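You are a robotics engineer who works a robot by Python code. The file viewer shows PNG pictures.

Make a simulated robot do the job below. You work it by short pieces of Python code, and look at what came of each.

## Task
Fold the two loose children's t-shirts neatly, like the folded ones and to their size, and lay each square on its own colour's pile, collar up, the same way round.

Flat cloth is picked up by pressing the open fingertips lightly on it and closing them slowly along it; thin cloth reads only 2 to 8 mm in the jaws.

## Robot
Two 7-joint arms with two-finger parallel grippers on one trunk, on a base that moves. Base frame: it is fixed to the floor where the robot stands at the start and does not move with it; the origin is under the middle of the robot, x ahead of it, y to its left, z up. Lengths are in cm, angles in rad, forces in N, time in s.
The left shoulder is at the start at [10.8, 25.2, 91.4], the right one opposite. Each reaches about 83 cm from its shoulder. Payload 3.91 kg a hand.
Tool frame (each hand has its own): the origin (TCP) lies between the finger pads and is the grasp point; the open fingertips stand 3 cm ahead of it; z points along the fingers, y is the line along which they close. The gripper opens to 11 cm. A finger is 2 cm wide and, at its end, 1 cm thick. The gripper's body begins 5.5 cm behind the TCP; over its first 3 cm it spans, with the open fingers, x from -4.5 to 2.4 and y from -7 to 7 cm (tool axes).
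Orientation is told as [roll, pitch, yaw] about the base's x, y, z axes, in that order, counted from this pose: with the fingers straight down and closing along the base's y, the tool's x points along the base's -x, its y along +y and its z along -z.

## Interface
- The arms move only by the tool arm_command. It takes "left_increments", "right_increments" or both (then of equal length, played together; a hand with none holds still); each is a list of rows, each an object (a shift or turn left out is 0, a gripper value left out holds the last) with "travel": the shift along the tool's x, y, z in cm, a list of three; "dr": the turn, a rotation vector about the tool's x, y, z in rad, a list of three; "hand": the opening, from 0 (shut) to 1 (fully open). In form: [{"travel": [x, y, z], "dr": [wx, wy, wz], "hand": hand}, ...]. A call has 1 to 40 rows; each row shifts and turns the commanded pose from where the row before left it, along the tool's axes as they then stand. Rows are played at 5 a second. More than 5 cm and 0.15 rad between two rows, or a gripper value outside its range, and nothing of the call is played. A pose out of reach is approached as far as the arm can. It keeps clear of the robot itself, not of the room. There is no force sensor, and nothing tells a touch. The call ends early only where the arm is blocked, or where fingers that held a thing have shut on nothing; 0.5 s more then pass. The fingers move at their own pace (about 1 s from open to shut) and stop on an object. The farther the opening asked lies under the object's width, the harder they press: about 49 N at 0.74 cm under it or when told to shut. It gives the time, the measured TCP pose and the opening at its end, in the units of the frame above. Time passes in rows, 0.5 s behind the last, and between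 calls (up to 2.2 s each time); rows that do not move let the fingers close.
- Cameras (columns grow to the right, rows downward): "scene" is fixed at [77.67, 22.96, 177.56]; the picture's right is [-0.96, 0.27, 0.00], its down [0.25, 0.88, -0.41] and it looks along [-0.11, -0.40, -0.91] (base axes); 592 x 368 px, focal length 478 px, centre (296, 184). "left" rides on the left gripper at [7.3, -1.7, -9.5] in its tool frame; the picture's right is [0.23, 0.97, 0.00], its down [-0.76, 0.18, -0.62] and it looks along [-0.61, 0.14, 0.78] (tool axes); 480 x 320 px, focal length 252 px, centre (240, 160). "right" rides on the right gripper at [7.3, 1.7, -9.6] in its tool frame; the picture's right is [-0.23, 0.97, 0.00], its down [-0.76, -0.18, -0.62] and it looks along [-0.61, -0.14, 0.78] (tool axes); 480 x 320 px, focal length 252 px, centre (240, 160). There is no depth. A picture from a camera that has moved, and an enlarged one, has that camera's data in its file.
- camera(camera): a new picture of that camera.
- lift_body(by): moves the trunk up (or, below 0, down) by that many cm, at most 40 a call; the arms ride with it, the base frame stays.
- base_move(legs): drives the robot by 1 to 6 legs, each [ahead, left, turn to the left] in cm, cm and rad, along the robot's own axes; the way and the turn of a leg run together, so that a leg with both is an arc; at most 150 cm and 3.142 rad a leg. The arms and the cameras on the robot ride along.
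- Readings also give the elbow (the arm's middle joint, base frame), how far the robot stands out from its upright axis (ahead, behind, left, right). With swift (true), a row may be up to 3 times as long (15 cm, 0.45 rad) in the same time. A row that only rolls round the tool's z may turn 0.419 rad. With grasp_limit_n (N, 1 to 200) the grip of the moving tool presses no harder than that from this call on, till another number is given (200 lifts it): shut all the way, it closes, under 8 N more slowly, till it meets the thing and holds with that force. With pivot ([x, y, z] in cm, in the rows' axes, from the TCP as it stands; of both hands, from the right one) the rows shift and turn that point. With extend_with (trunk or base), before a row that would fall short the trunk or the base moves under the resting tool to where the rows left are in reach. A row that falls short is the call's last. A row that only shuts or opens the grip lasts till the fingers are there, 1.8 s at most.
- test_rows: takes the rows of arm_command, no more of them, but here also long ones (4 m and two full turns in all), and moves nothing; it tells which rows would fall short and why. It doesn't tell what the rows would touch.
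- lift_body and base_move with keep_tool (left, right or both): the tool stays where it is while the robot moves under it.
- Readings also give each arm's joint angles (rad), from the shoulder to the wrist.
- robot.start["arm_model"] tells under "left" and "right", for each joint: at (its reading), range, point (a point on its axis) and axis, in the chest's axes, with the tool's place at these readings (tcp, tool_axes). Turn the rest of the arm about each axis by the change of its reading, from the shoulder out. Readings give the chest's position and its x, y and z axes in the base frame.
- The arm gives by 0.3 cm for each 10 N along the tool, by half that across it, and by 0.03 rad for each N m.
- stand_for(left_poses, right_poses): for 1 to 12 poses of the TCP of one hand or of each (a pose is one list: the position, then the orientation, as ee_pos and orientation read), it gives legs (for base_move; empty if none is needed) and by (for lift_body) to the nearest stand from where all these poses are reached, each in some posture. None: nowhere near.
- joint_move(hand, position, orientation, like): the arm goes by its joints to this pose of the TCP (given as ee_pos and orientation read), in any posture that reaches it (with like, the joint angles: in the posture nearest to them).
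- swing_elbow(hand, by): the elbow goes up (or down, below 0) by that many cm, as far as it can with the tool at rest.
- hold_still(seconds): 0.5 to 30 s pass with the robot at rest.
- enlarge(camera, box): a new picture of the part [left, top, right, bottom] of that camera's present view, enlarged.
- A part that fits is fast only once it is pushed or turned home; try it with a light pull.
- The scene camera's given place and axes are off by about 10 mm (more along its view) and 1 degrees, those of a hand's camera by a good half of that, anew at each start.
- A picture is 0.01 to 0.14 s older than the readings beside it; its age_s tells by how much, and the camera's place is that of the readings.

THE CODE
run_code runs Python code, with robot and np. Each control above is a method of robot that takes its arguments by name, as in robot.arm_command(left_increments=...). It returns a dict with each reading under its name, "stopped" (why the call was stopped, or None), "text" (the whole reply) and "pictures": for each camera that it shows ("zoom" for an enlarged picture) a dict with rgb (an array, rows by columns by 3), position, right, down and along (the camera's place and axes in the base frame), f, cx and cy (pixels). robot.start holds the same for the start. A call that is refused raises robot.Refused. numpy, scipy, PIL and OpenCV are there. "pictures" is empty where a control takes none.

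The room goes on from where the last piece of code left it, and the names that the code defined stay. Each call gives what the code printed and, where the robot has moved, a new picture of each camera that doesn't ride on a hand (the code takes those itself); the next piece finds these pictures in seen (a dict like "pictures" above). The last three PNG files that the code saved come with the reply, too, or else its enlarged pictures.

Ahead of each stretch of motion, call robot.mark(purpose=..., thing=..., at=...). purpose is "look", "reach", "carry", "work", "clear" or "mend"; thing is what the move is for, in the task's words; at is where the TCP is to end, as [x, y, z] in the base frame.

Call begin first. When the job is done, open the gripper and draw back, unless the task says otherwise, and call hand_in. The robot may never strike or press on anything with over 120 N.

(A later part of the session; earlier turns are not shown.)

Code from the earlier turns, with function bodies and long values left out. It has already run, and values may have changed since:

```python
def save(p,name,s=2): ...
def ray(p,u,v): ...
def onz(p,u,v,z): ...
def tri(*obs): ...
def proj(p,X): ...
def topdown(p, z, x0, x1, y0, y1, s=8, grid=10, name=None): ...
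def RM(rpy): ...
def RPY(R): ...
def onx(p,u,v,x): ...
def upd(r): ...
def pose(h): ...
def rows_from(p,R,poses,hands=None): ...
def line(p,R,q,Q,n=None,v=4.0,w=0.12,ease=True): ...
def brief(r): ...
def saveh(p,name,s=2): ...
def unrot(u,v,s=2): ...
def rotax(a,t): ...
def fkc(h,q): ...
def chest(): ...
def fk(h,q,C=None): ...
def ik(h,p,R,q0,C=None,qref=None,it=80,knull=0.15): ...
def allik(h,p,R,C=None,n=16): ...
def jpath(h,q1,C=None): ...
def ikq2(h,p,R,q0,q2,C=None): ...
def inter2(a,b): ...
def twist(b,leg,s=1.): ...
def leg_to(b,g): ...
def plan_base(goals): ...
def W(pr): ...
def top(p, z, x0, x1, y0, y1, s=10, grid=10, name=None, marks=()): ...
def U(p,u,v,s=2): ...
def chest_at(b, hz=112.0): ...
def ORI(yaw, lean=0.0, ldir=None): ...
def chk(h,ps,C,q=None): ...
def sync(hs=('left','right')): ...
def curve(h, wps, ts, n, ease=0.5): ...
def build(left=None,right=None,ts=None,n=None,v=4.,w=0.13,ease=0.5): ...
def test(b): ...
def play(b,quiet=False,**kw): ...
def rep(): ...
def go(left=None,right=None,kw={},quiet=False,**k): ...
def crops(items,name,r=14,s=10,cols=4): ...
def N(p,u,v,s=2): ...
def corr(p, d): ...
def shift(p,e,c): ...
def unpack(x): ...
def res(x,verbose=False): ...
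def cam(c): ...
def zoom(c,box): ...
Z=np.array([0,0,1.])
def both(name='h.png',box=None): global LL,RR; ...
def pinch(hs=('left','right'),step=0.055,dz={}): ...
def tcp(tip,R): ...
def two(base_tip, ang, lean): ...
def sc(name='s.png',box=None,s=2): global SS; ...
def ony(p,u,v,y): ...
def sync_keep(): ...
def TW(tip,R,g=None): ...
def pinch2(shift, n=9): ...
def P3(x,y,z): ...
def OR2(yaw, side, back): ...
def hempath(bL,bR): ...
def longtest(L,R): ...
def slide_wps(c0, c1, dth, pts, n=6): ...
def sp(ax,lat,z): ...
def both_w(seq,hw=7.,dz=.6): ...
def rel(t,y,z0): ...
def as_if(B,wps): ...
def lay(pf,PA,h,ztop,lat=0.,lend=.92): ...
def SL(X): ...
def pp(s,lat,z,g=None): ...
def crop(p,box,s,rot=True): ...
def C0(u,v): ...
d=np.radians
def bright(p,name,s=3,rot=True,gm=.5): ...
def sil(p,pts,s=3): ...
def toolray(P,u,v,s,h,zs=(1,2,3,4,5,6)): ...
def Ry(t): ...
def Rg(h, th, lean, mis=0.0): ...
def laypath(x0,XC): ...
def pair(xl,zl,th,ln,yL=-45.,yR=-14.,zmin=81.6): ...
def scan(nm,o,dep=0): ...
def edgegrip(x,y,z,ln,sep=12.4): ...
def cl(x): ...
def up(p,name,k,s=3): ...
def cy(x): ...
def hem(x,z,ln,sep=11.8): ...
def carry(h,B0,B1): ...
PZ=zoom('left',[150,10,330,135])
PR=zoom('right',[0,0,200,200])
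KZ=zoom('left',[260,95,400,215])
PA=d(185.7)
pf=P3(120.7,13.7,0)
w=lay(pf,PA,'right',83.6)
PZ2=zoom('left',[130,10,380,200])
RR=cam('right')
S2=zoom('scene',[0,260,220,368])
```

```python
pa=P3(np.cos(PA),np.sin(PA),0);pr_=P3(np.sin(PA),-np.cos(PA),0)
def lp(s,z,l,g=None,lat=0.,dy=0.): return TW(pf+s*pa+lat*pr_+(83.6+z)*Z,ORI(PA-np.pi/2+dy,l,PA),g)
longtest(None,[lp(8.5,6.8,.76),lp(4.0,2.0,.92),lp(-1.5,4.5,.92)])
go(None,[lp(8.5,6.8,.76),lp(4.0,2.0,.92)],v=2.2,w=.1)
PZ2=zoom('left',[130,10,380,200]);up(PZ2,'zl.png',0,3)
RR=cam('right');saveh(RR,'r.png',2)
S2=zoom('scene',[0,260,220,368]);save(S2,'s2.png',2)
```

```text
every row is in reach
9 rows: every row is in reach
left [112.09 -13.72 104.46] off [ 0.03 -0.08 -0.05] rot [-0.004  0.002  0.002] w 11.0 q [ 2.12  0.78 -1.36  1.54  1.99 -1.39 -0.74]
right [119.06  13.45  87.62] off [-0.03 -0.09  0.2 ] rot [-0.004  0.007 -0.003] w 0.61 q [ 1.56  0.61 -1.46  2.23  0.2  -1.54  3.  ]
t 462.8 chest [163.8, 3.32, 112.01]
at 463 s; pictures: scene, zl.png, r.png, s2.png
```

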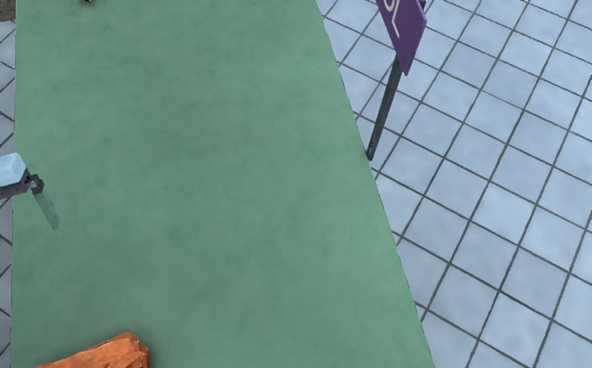

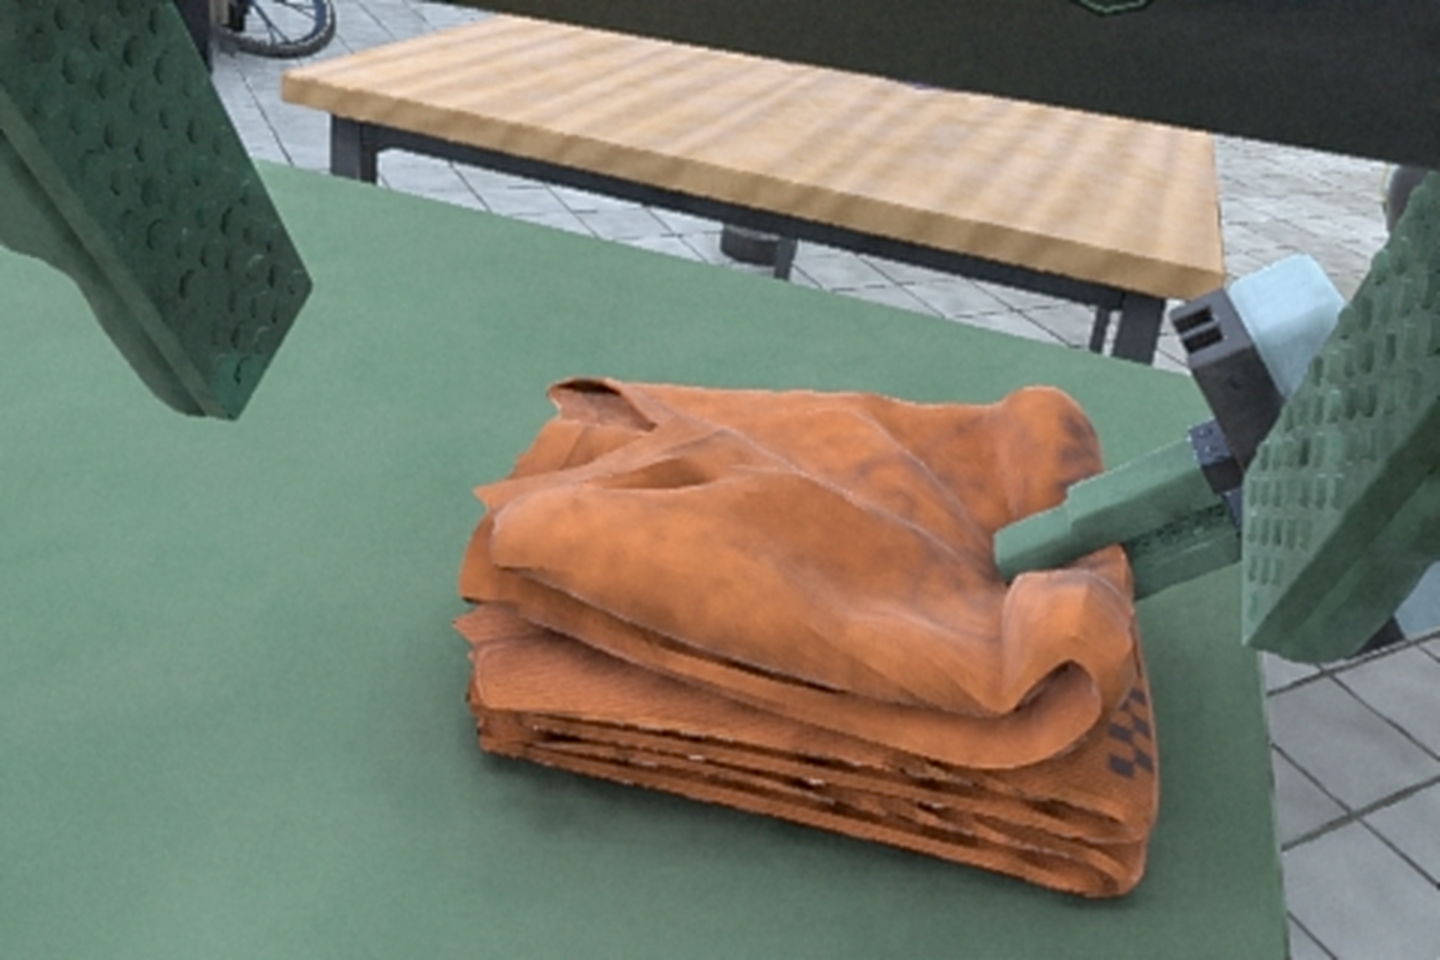

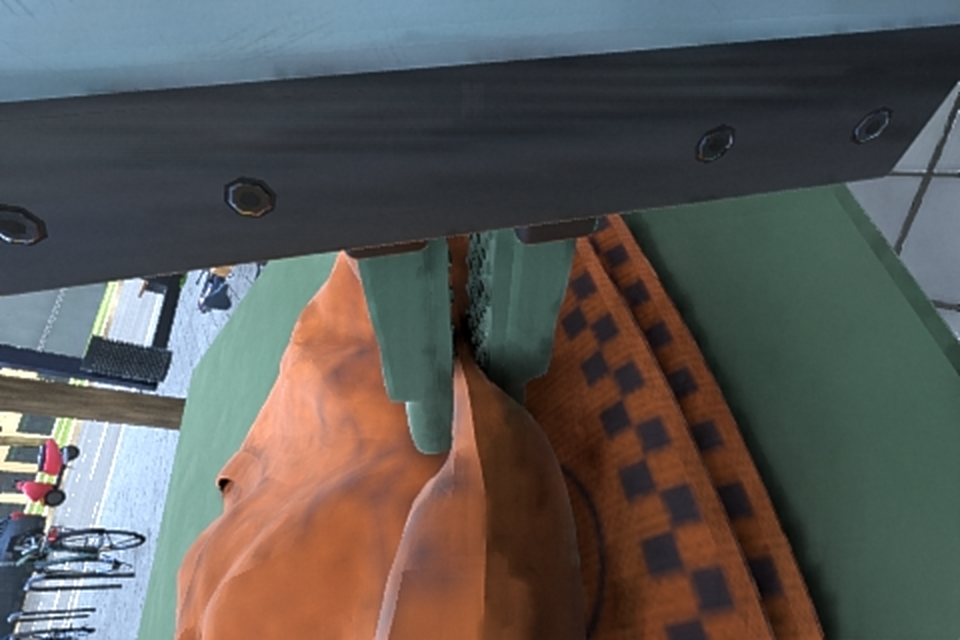

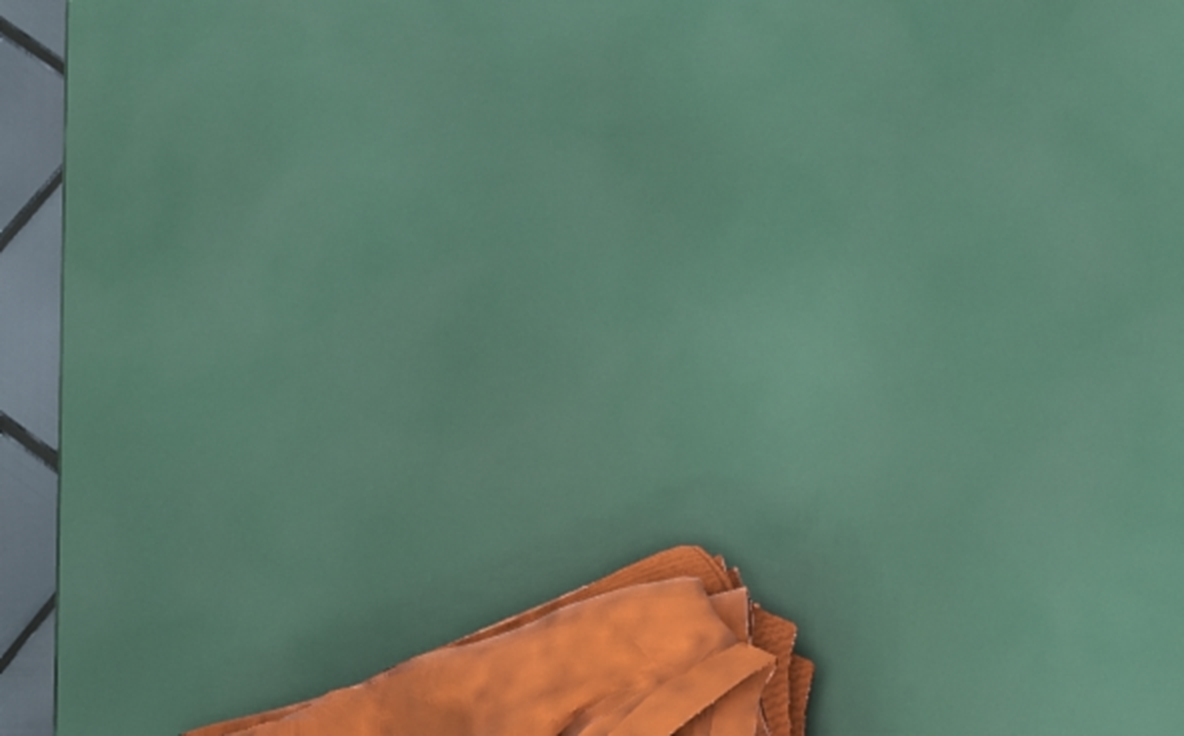

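```python
def sl(X): X=np.array(X);return np.round([(X-pf)@pa,(X-pf)@pr_,X[2]],1)
for nm,a,b_ in[('tipN',(475,490),(775,658)),('shN',(495,560),(700,578)),('hemN',(460,597),(745,588)),('pile tipN',(453,625),(795,622))]:
    X,e=tri(U(PZ2,*a,3),N(S2,*b_,2));print(nm,sl(X),e)
X,e=tri(U(PZ2,575,383,3),U(RR,222,487,2));print('tipF',sl(X),e)
for z in(85,86,87): print(z,'farFold',sl(onz(*U(PZ2,1040,388,3),z)),'farside',sl(onz(*U(PZ2,850,394,3),z)),'nearFold',sl(onz(*U(PZ2,1000,712,3),z)),sl(onz(*U(PZ2,1010,766,3),z-1.5)))
```

```text
tipN [21.4 -3.6 86.5] [0.15, 0.15]
shN [19.6 -6.9 86.5] [0.04, 0.04]
hemN [20.6 -6.5 84.8] [0.17, 0.17]
pile tipN [21.4 -5.1 82.6] [0.1, 0.1]
tipF [20.8  5.  86.7] [0.52, 0.52]
85 farFold [ 2.7 13.6 85. ] farside [10.6 10.  85. ] nearFold [ 4.9 -7.4 85. ] [ 4.4 -7.6 83.5]
86 farFold [ 3.  11.5 86. ] farside [10.6  8.1 86. ] nearFold [ 5.1 -8.6 86. ] [ 4.6 -8.8 84.5]
87 farFold [ 3.3  9.4 87. ] farside [10.6  6.1 87. ] nearFold [ 5.3 -9.8 87. ] [ 4.8 -9.9 85.5]
at 463 s; pictures: none, as the robot has not moved
```

```python
sync(['right'])
robot.mark(purpose='clear',thing='folded orange t-shirt',at=[float(a) for a in lp(-2,6,.9)[0]])
bb=build(None,[lp(3.9,2.4,.92,.2),lp(1.2,3.6,.92,.22),lp(-1.8,5.5,.9,.25)],ts=[.4,.7,1],n=10,ease=.2)
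if test(bb): play(bb,grasp_limit_n=200)
PZ2=zoom('left',[130,10,380,200]);up(PZ2,'zl.png',0,3)
Rp=ORI(PA,.15,PA)
go(None,[TW(pf+1*pa+95*Z,ORI(d(130),.6,PA),.5),TW(pf+12*pa+97*Z,Rp,.8)],v=3,w=.14)
RR=cam('right');saveh(RR,'r.png',2)
top(RR,86,94,126,-4,28,30,2,'t.png')
```

```text
10 rows: every row is in reach
left [112.07 -13.7  104.47] off [ 0.01 -0.06 -0.04] rot [-0.004  0.002  0.002] w 11.0 q [ 2.13  0.78 -1.36  1.54  1.99 -1.39 -0.74]
right [124.87  14.17  90.79] off [ 0.04  0.06 -0.17] rot [ 0.005 -0.004  0.004] w 2.83 q [ 1.26  0.54 -1.12  2.45  0.13 -1.81  2.72]
t 465.8 chest [163.77, 3.32, 111.97]
16 rows: every row is in reach
left [112.07 -13.68 104.47] off [ 0.01 -0.04 -0.04] rot [-0.004  0.002  0.002] w 11.0 q [ 2.13  0.78 -1.36  1.54  1.99 -1.39 -0.74]
right [109.19  12.57  99.75] off [-0.02  0.02 -0.22] rot [ 0.005 -0.008 -0.002] w 8.63 q [ 2.02  0.3  -1.24  1.36  1.33 -1.78  0.89]
t 469.6 chest [163.76, 3.36, 111.92]
at 470 s; pictures: scene, zl.png, r.png, t.png
```

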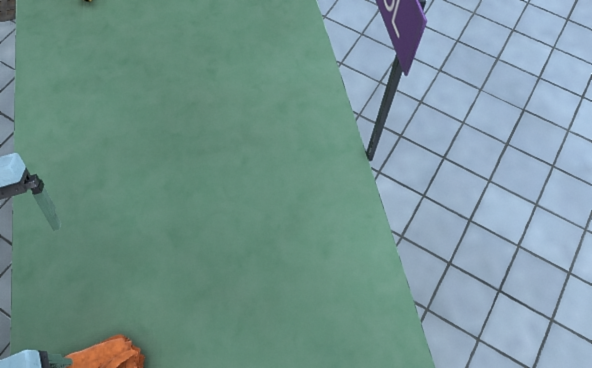

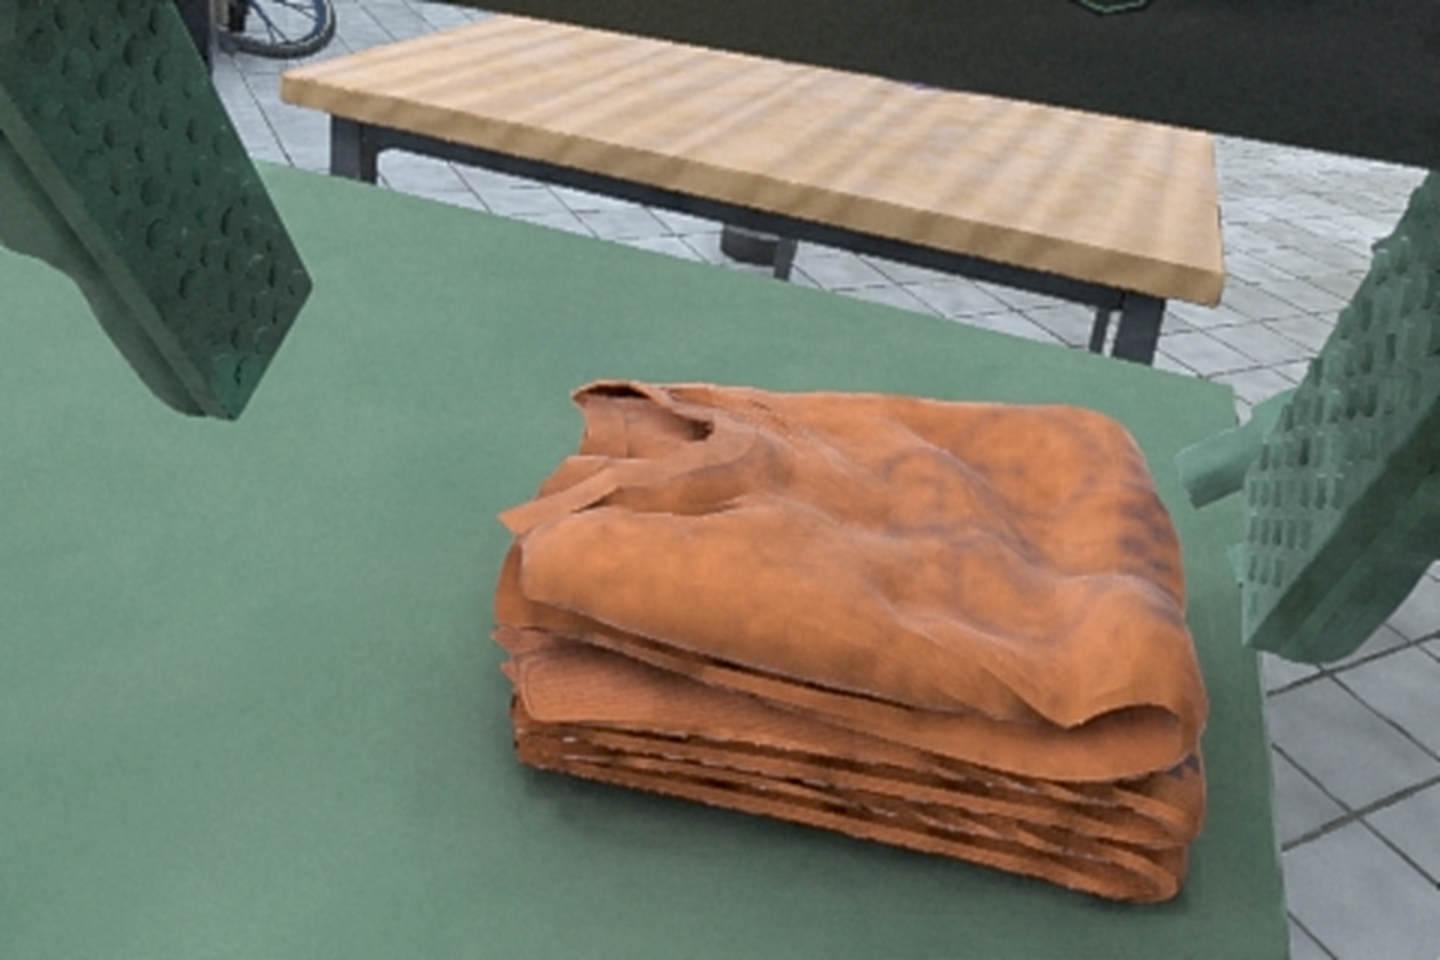

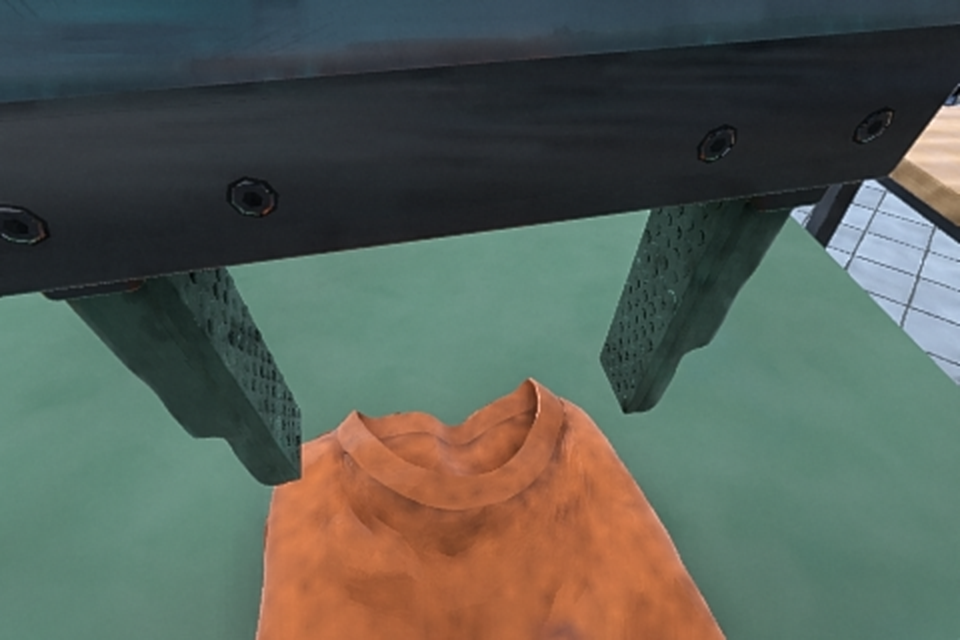

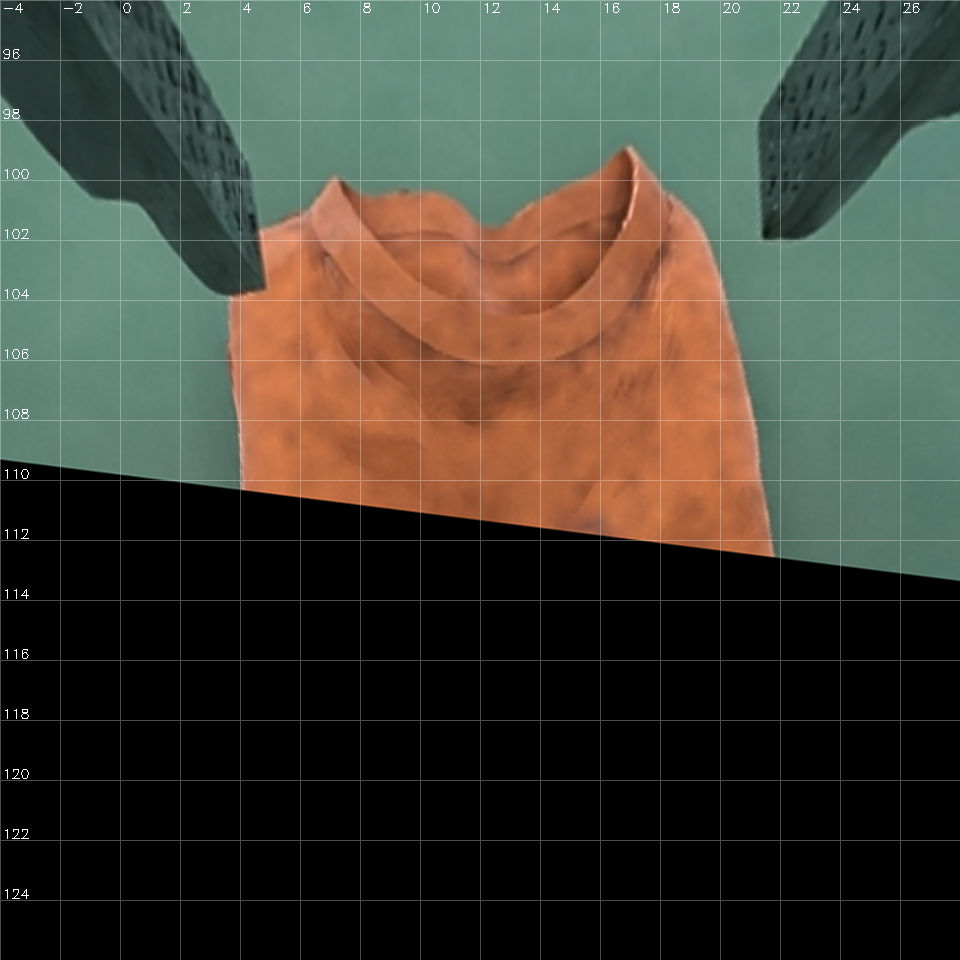

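```python
print('pile bottom now',onz(*U(PZ2,520,764,3),80.2),onz(*U(PZ2,1140,902,3),80.2))
Rv=ORI(PA);Rv2=ORI(PA,.1,PA)
def pt(s,z,g=None,lat=0.,R=Rv2): return TW(pf+s*pa+lat*pr_+z*Z,R,g)
sync(['right'])
robot.mark(purpose='work',thing='folded orange t-shirt',at=[float(a) for a in pt(16,85.2)[0]])
go(None,[pt(16,89,.8,.2),pt(16,85.4,.8,.2),pt(16,85.3,.94,.2),pt(16,85.3,.94,.2),pt(15,90,.9,.2)],ts=[.25,.45,.68,.78,1],n=15,ease=.1)
PZ2=zoom('left',[130,10,380,200]);up(PZ2,'zl.png',0,3)
RR=cam('right');saveh(RR,'r.png',2)
```

```text
pile bottom now [103.22762399   4.28678591  80.2       ] [121.37739224   5.60207788  80.2       ]
15 rows: every row is in reach
left [112.09 -13.67 104.5 ] off [ 0.03 -0.03 -0.01] rot [-0.004  0.002  0.002] w 11.0 q [ 2.13  0.78 -1.36  1.54  1.99 -1.39 -0.74]
right [106.05  12.42  92.91] off [-0.   -0.02 -0.08] rot [-0.004  0.003  0.006] w 9.92 q [ 1.95  0.24 -1.31  1.17  1.29 -1.66  0.76]
t 473.3 chest [163.77, 3.36, 111.96]
at 473 s; pictures: scene, zl.png, r.png
```

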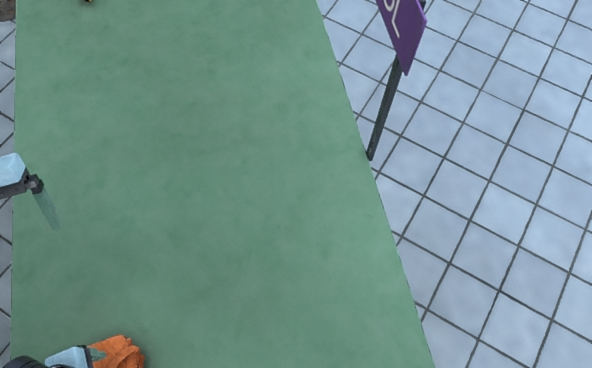

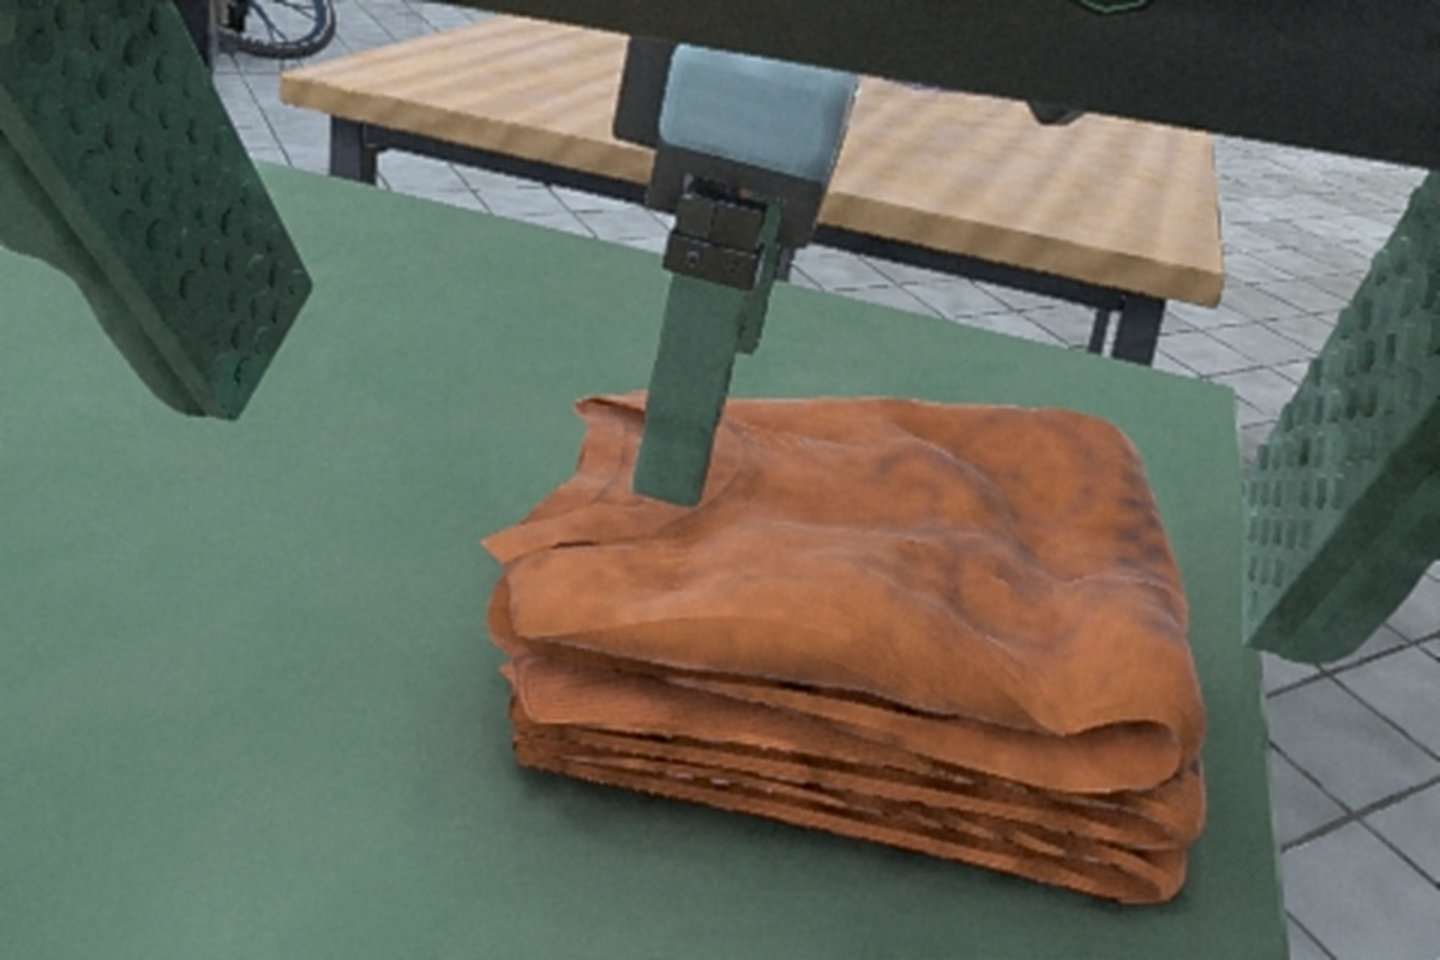

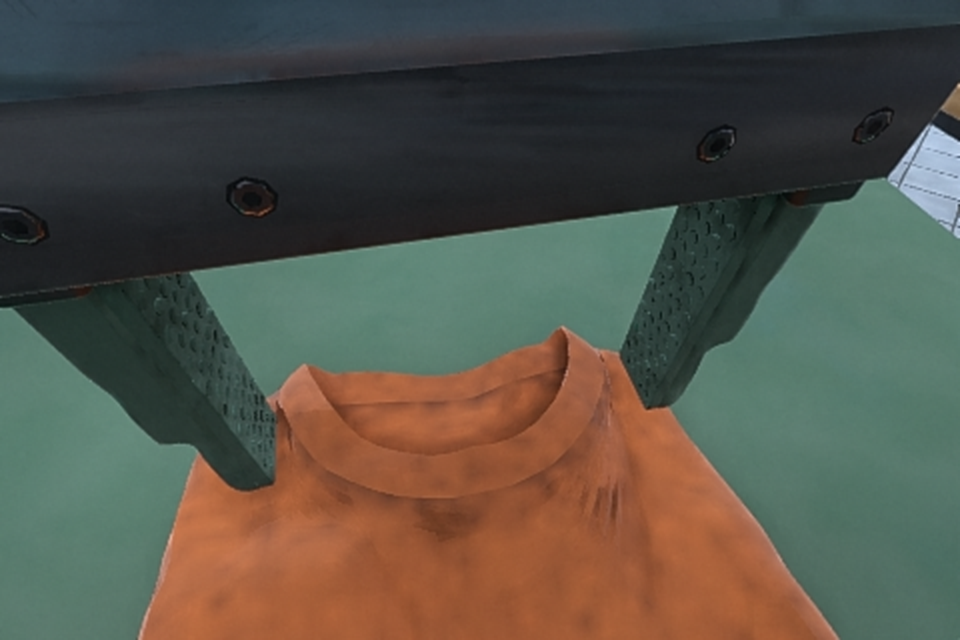

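```python
robot.mark(purpose='work',thing='folded orange t-shirt',at=[float(a) for a in pt(1.3,85.1)[0]])
go(None,[pt(9,89.5,.7,0,Rv),pt(8.5,85.4,.7,0,Rv),pt(8.5,85.35,.76,0,Rv),pt(7,89.5,.85,0,Rv),pt(1.8,89.3,.98,0,Rv),pt(1.3,85.1,.98,0,Rv),pt(1.3,85.0,1.,0,Rv),pt(1.,90,1.,0,Rv),pt(-2,99,1.,0,ORI(PA,.05,PA))],ts=[.12,.23,.33,.44,.55,.67,.77,.87,1],n=28,ease=.1)
PZ2=zoom('left',[130,10,380,200]);up(PZ2,'zl.png',0,3)
RR=cam('right');saveh(RR,'r.png',2)
top(RR,85.6,94,126,-4,28,30,2,'t.png')
```

```text
28 rows: every row is in reach
left [112.09 -13.67 104.4 ] off [ 0.03 -0.03 -0.11] rot [-0.006 -0.     0.003] w 11.0 q [ 2.13  0.78 -1.36  1.54  1.99 -1.39 -0.74]
right [122.81  14.01 101.84] off [-0.03  0.1  -0.16] rot [ 0.    -0.003  0.009] w 10.96 q [ 2.16  0.52 -1.35  1.88  1.67 -1.78  1.26]
t 479.5 chest [163.73, 3.34, 111.7]
at 479 s; pictures: scene, zl.png, r.png, t.png
```

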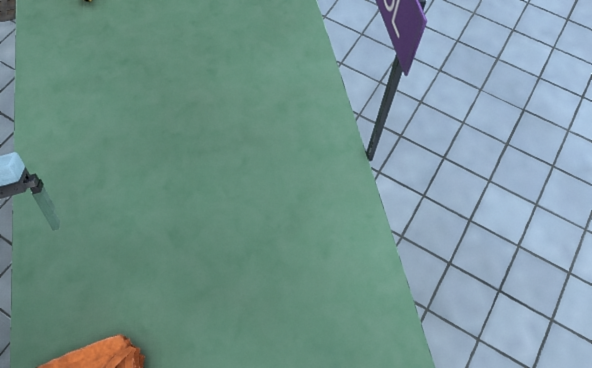

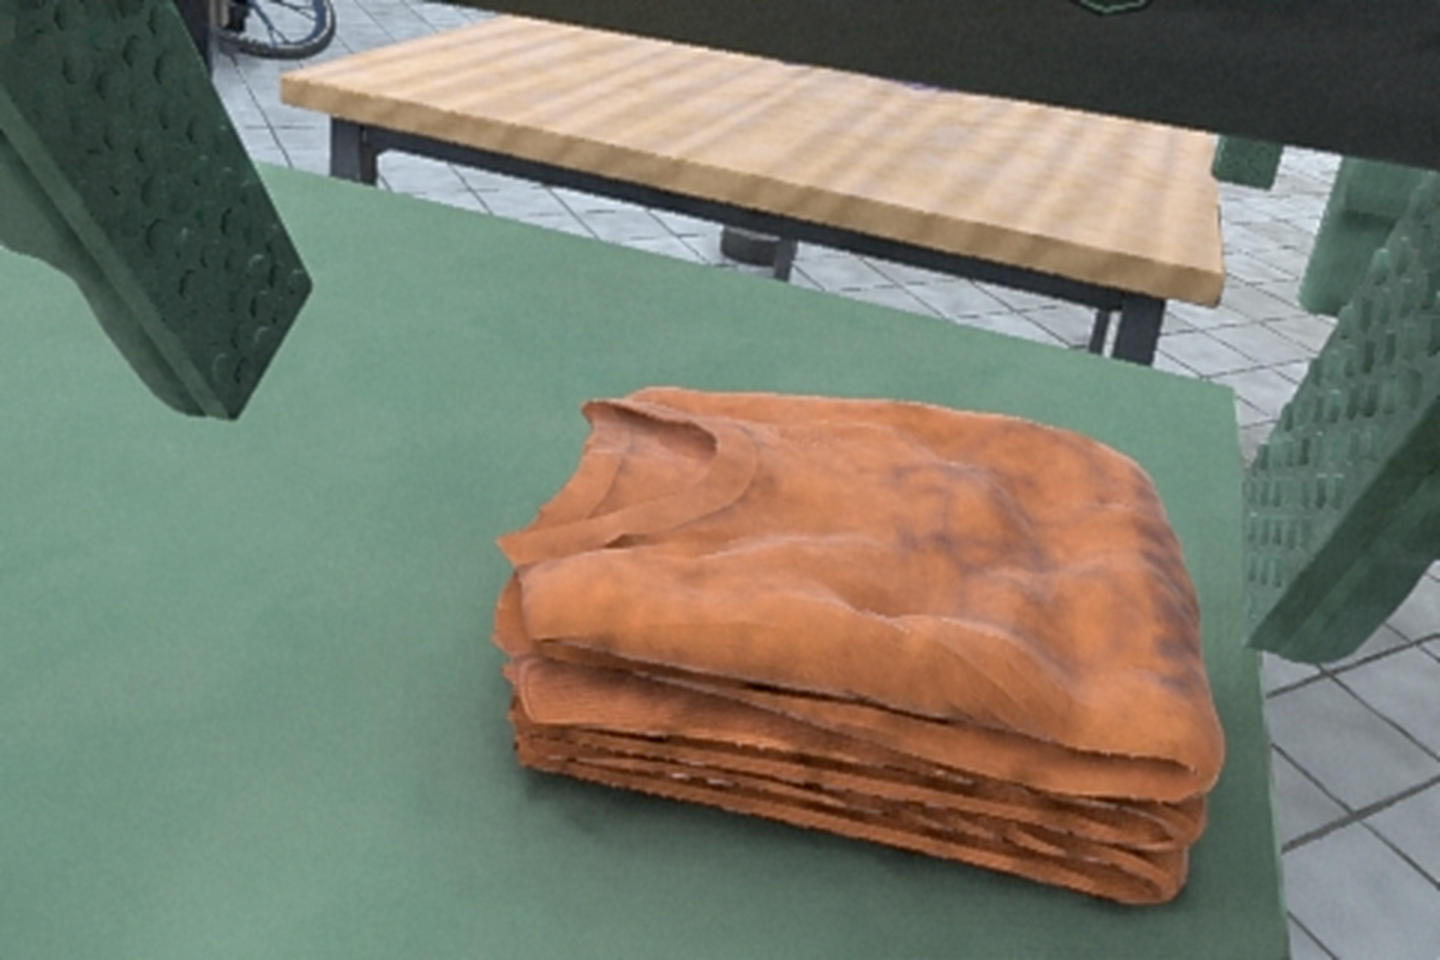

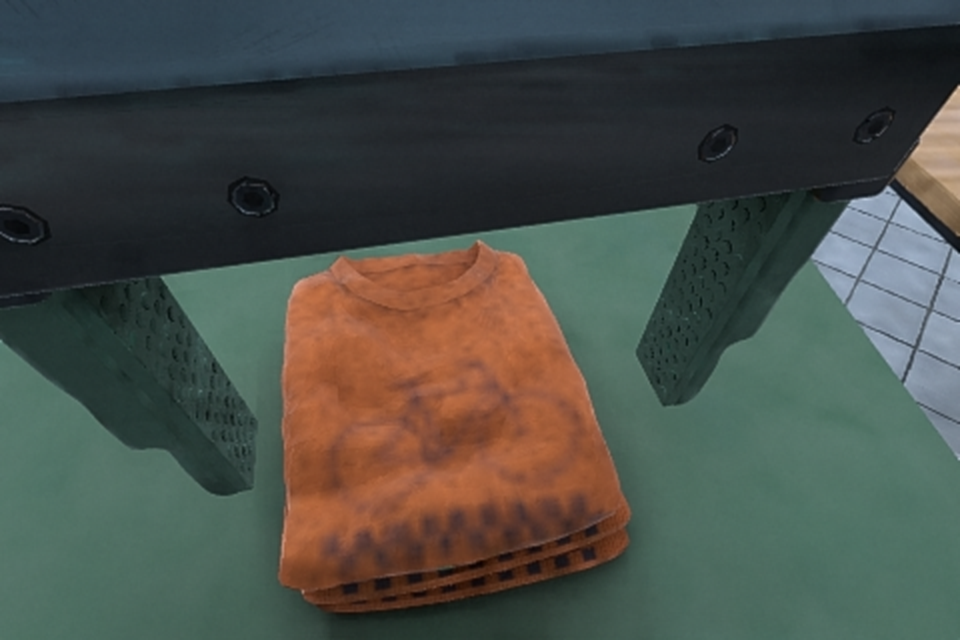

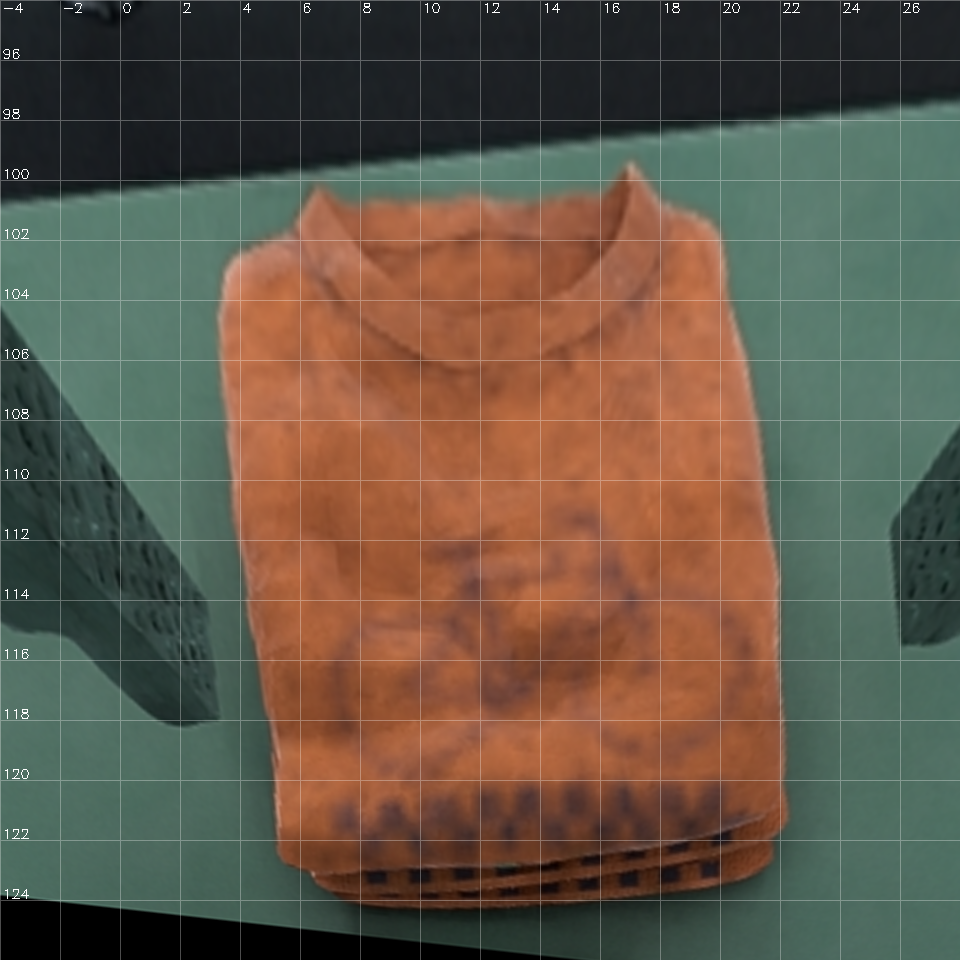

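```python
robot.mark(purpose='clear',thing='folded orange t-shirt',at=[138,14,102])
r=upd(robot.base_move(legs=[[-15.,0.,0.]]));print(r['stopped']);sync();rep()
upd(robot.hold_still(seconds=1))
both('h.png');PZ3=zoom('left',[230,0,480,190]);up(PZ3,'zl.png',0,2)
```

```text
None
left [127.3  -13.92 104.54] off [0. 0. 0.] rot [0. 0. 0.] w 11.0 q [ 2.13  0.78 -1.36  1.54  1.99 -1.39 -0.74]
right [138.04  13.72 101.95] off [0. 0. 0.] rot [0. 0. 0.] w 10.96 q [ 2.16  0.52 -1.35  1.89  1.67 -1.78  1.26]
t 481.2 chest [178.94, 3.1, 111.69]
at 482 s; pictures: scene, h.png, zl.png
```

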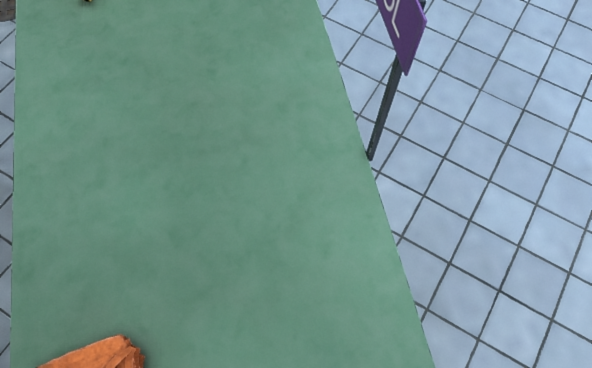

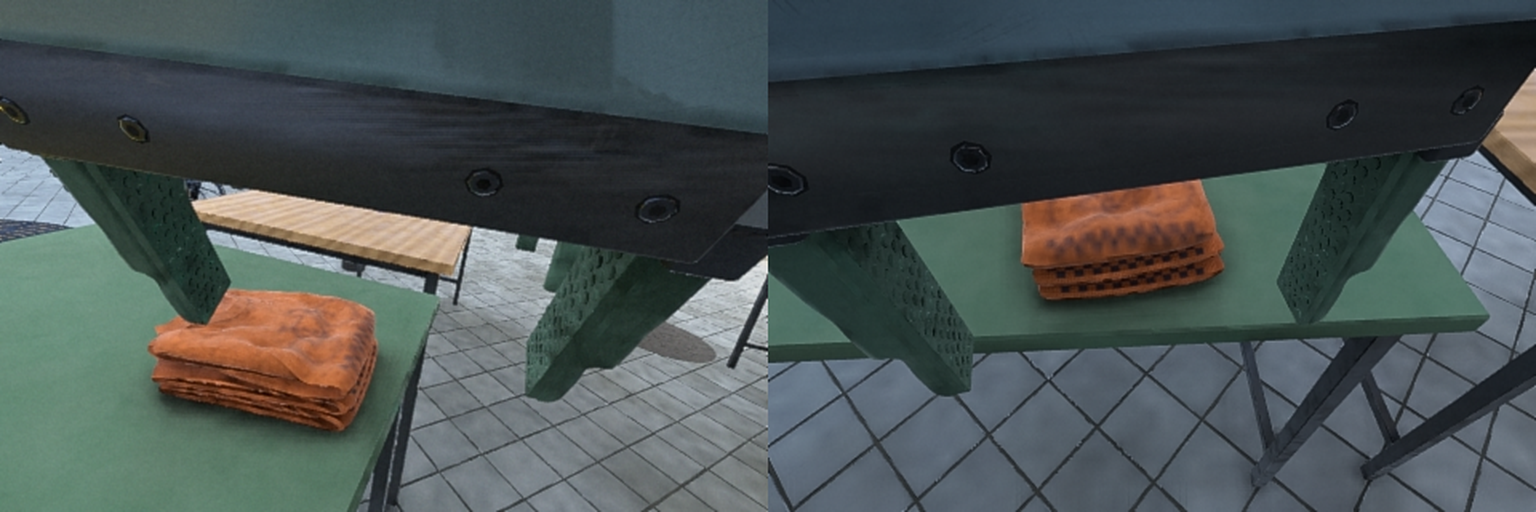

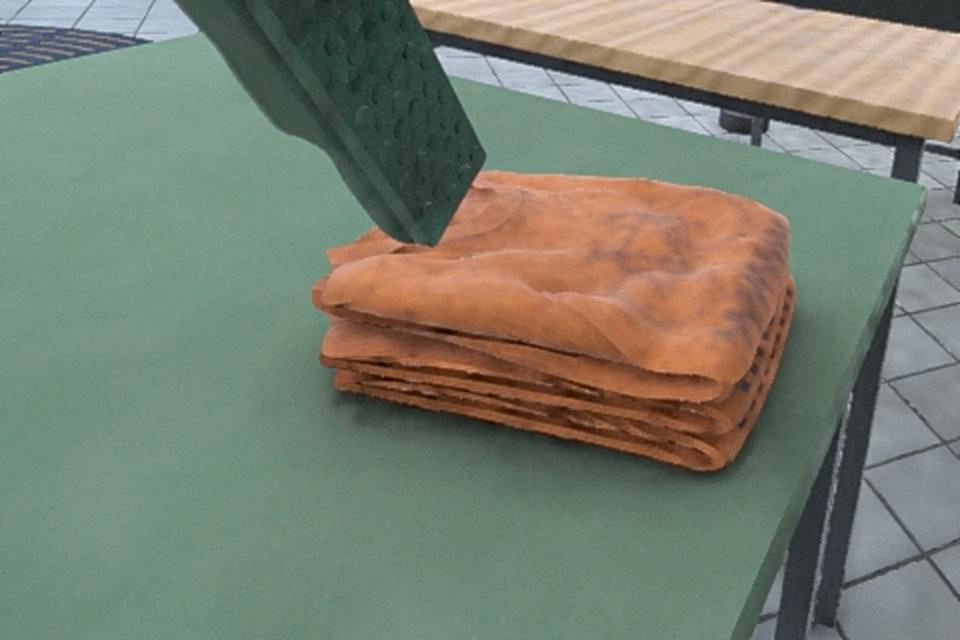

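Request:
hand_in()

```text
Handed in.
```

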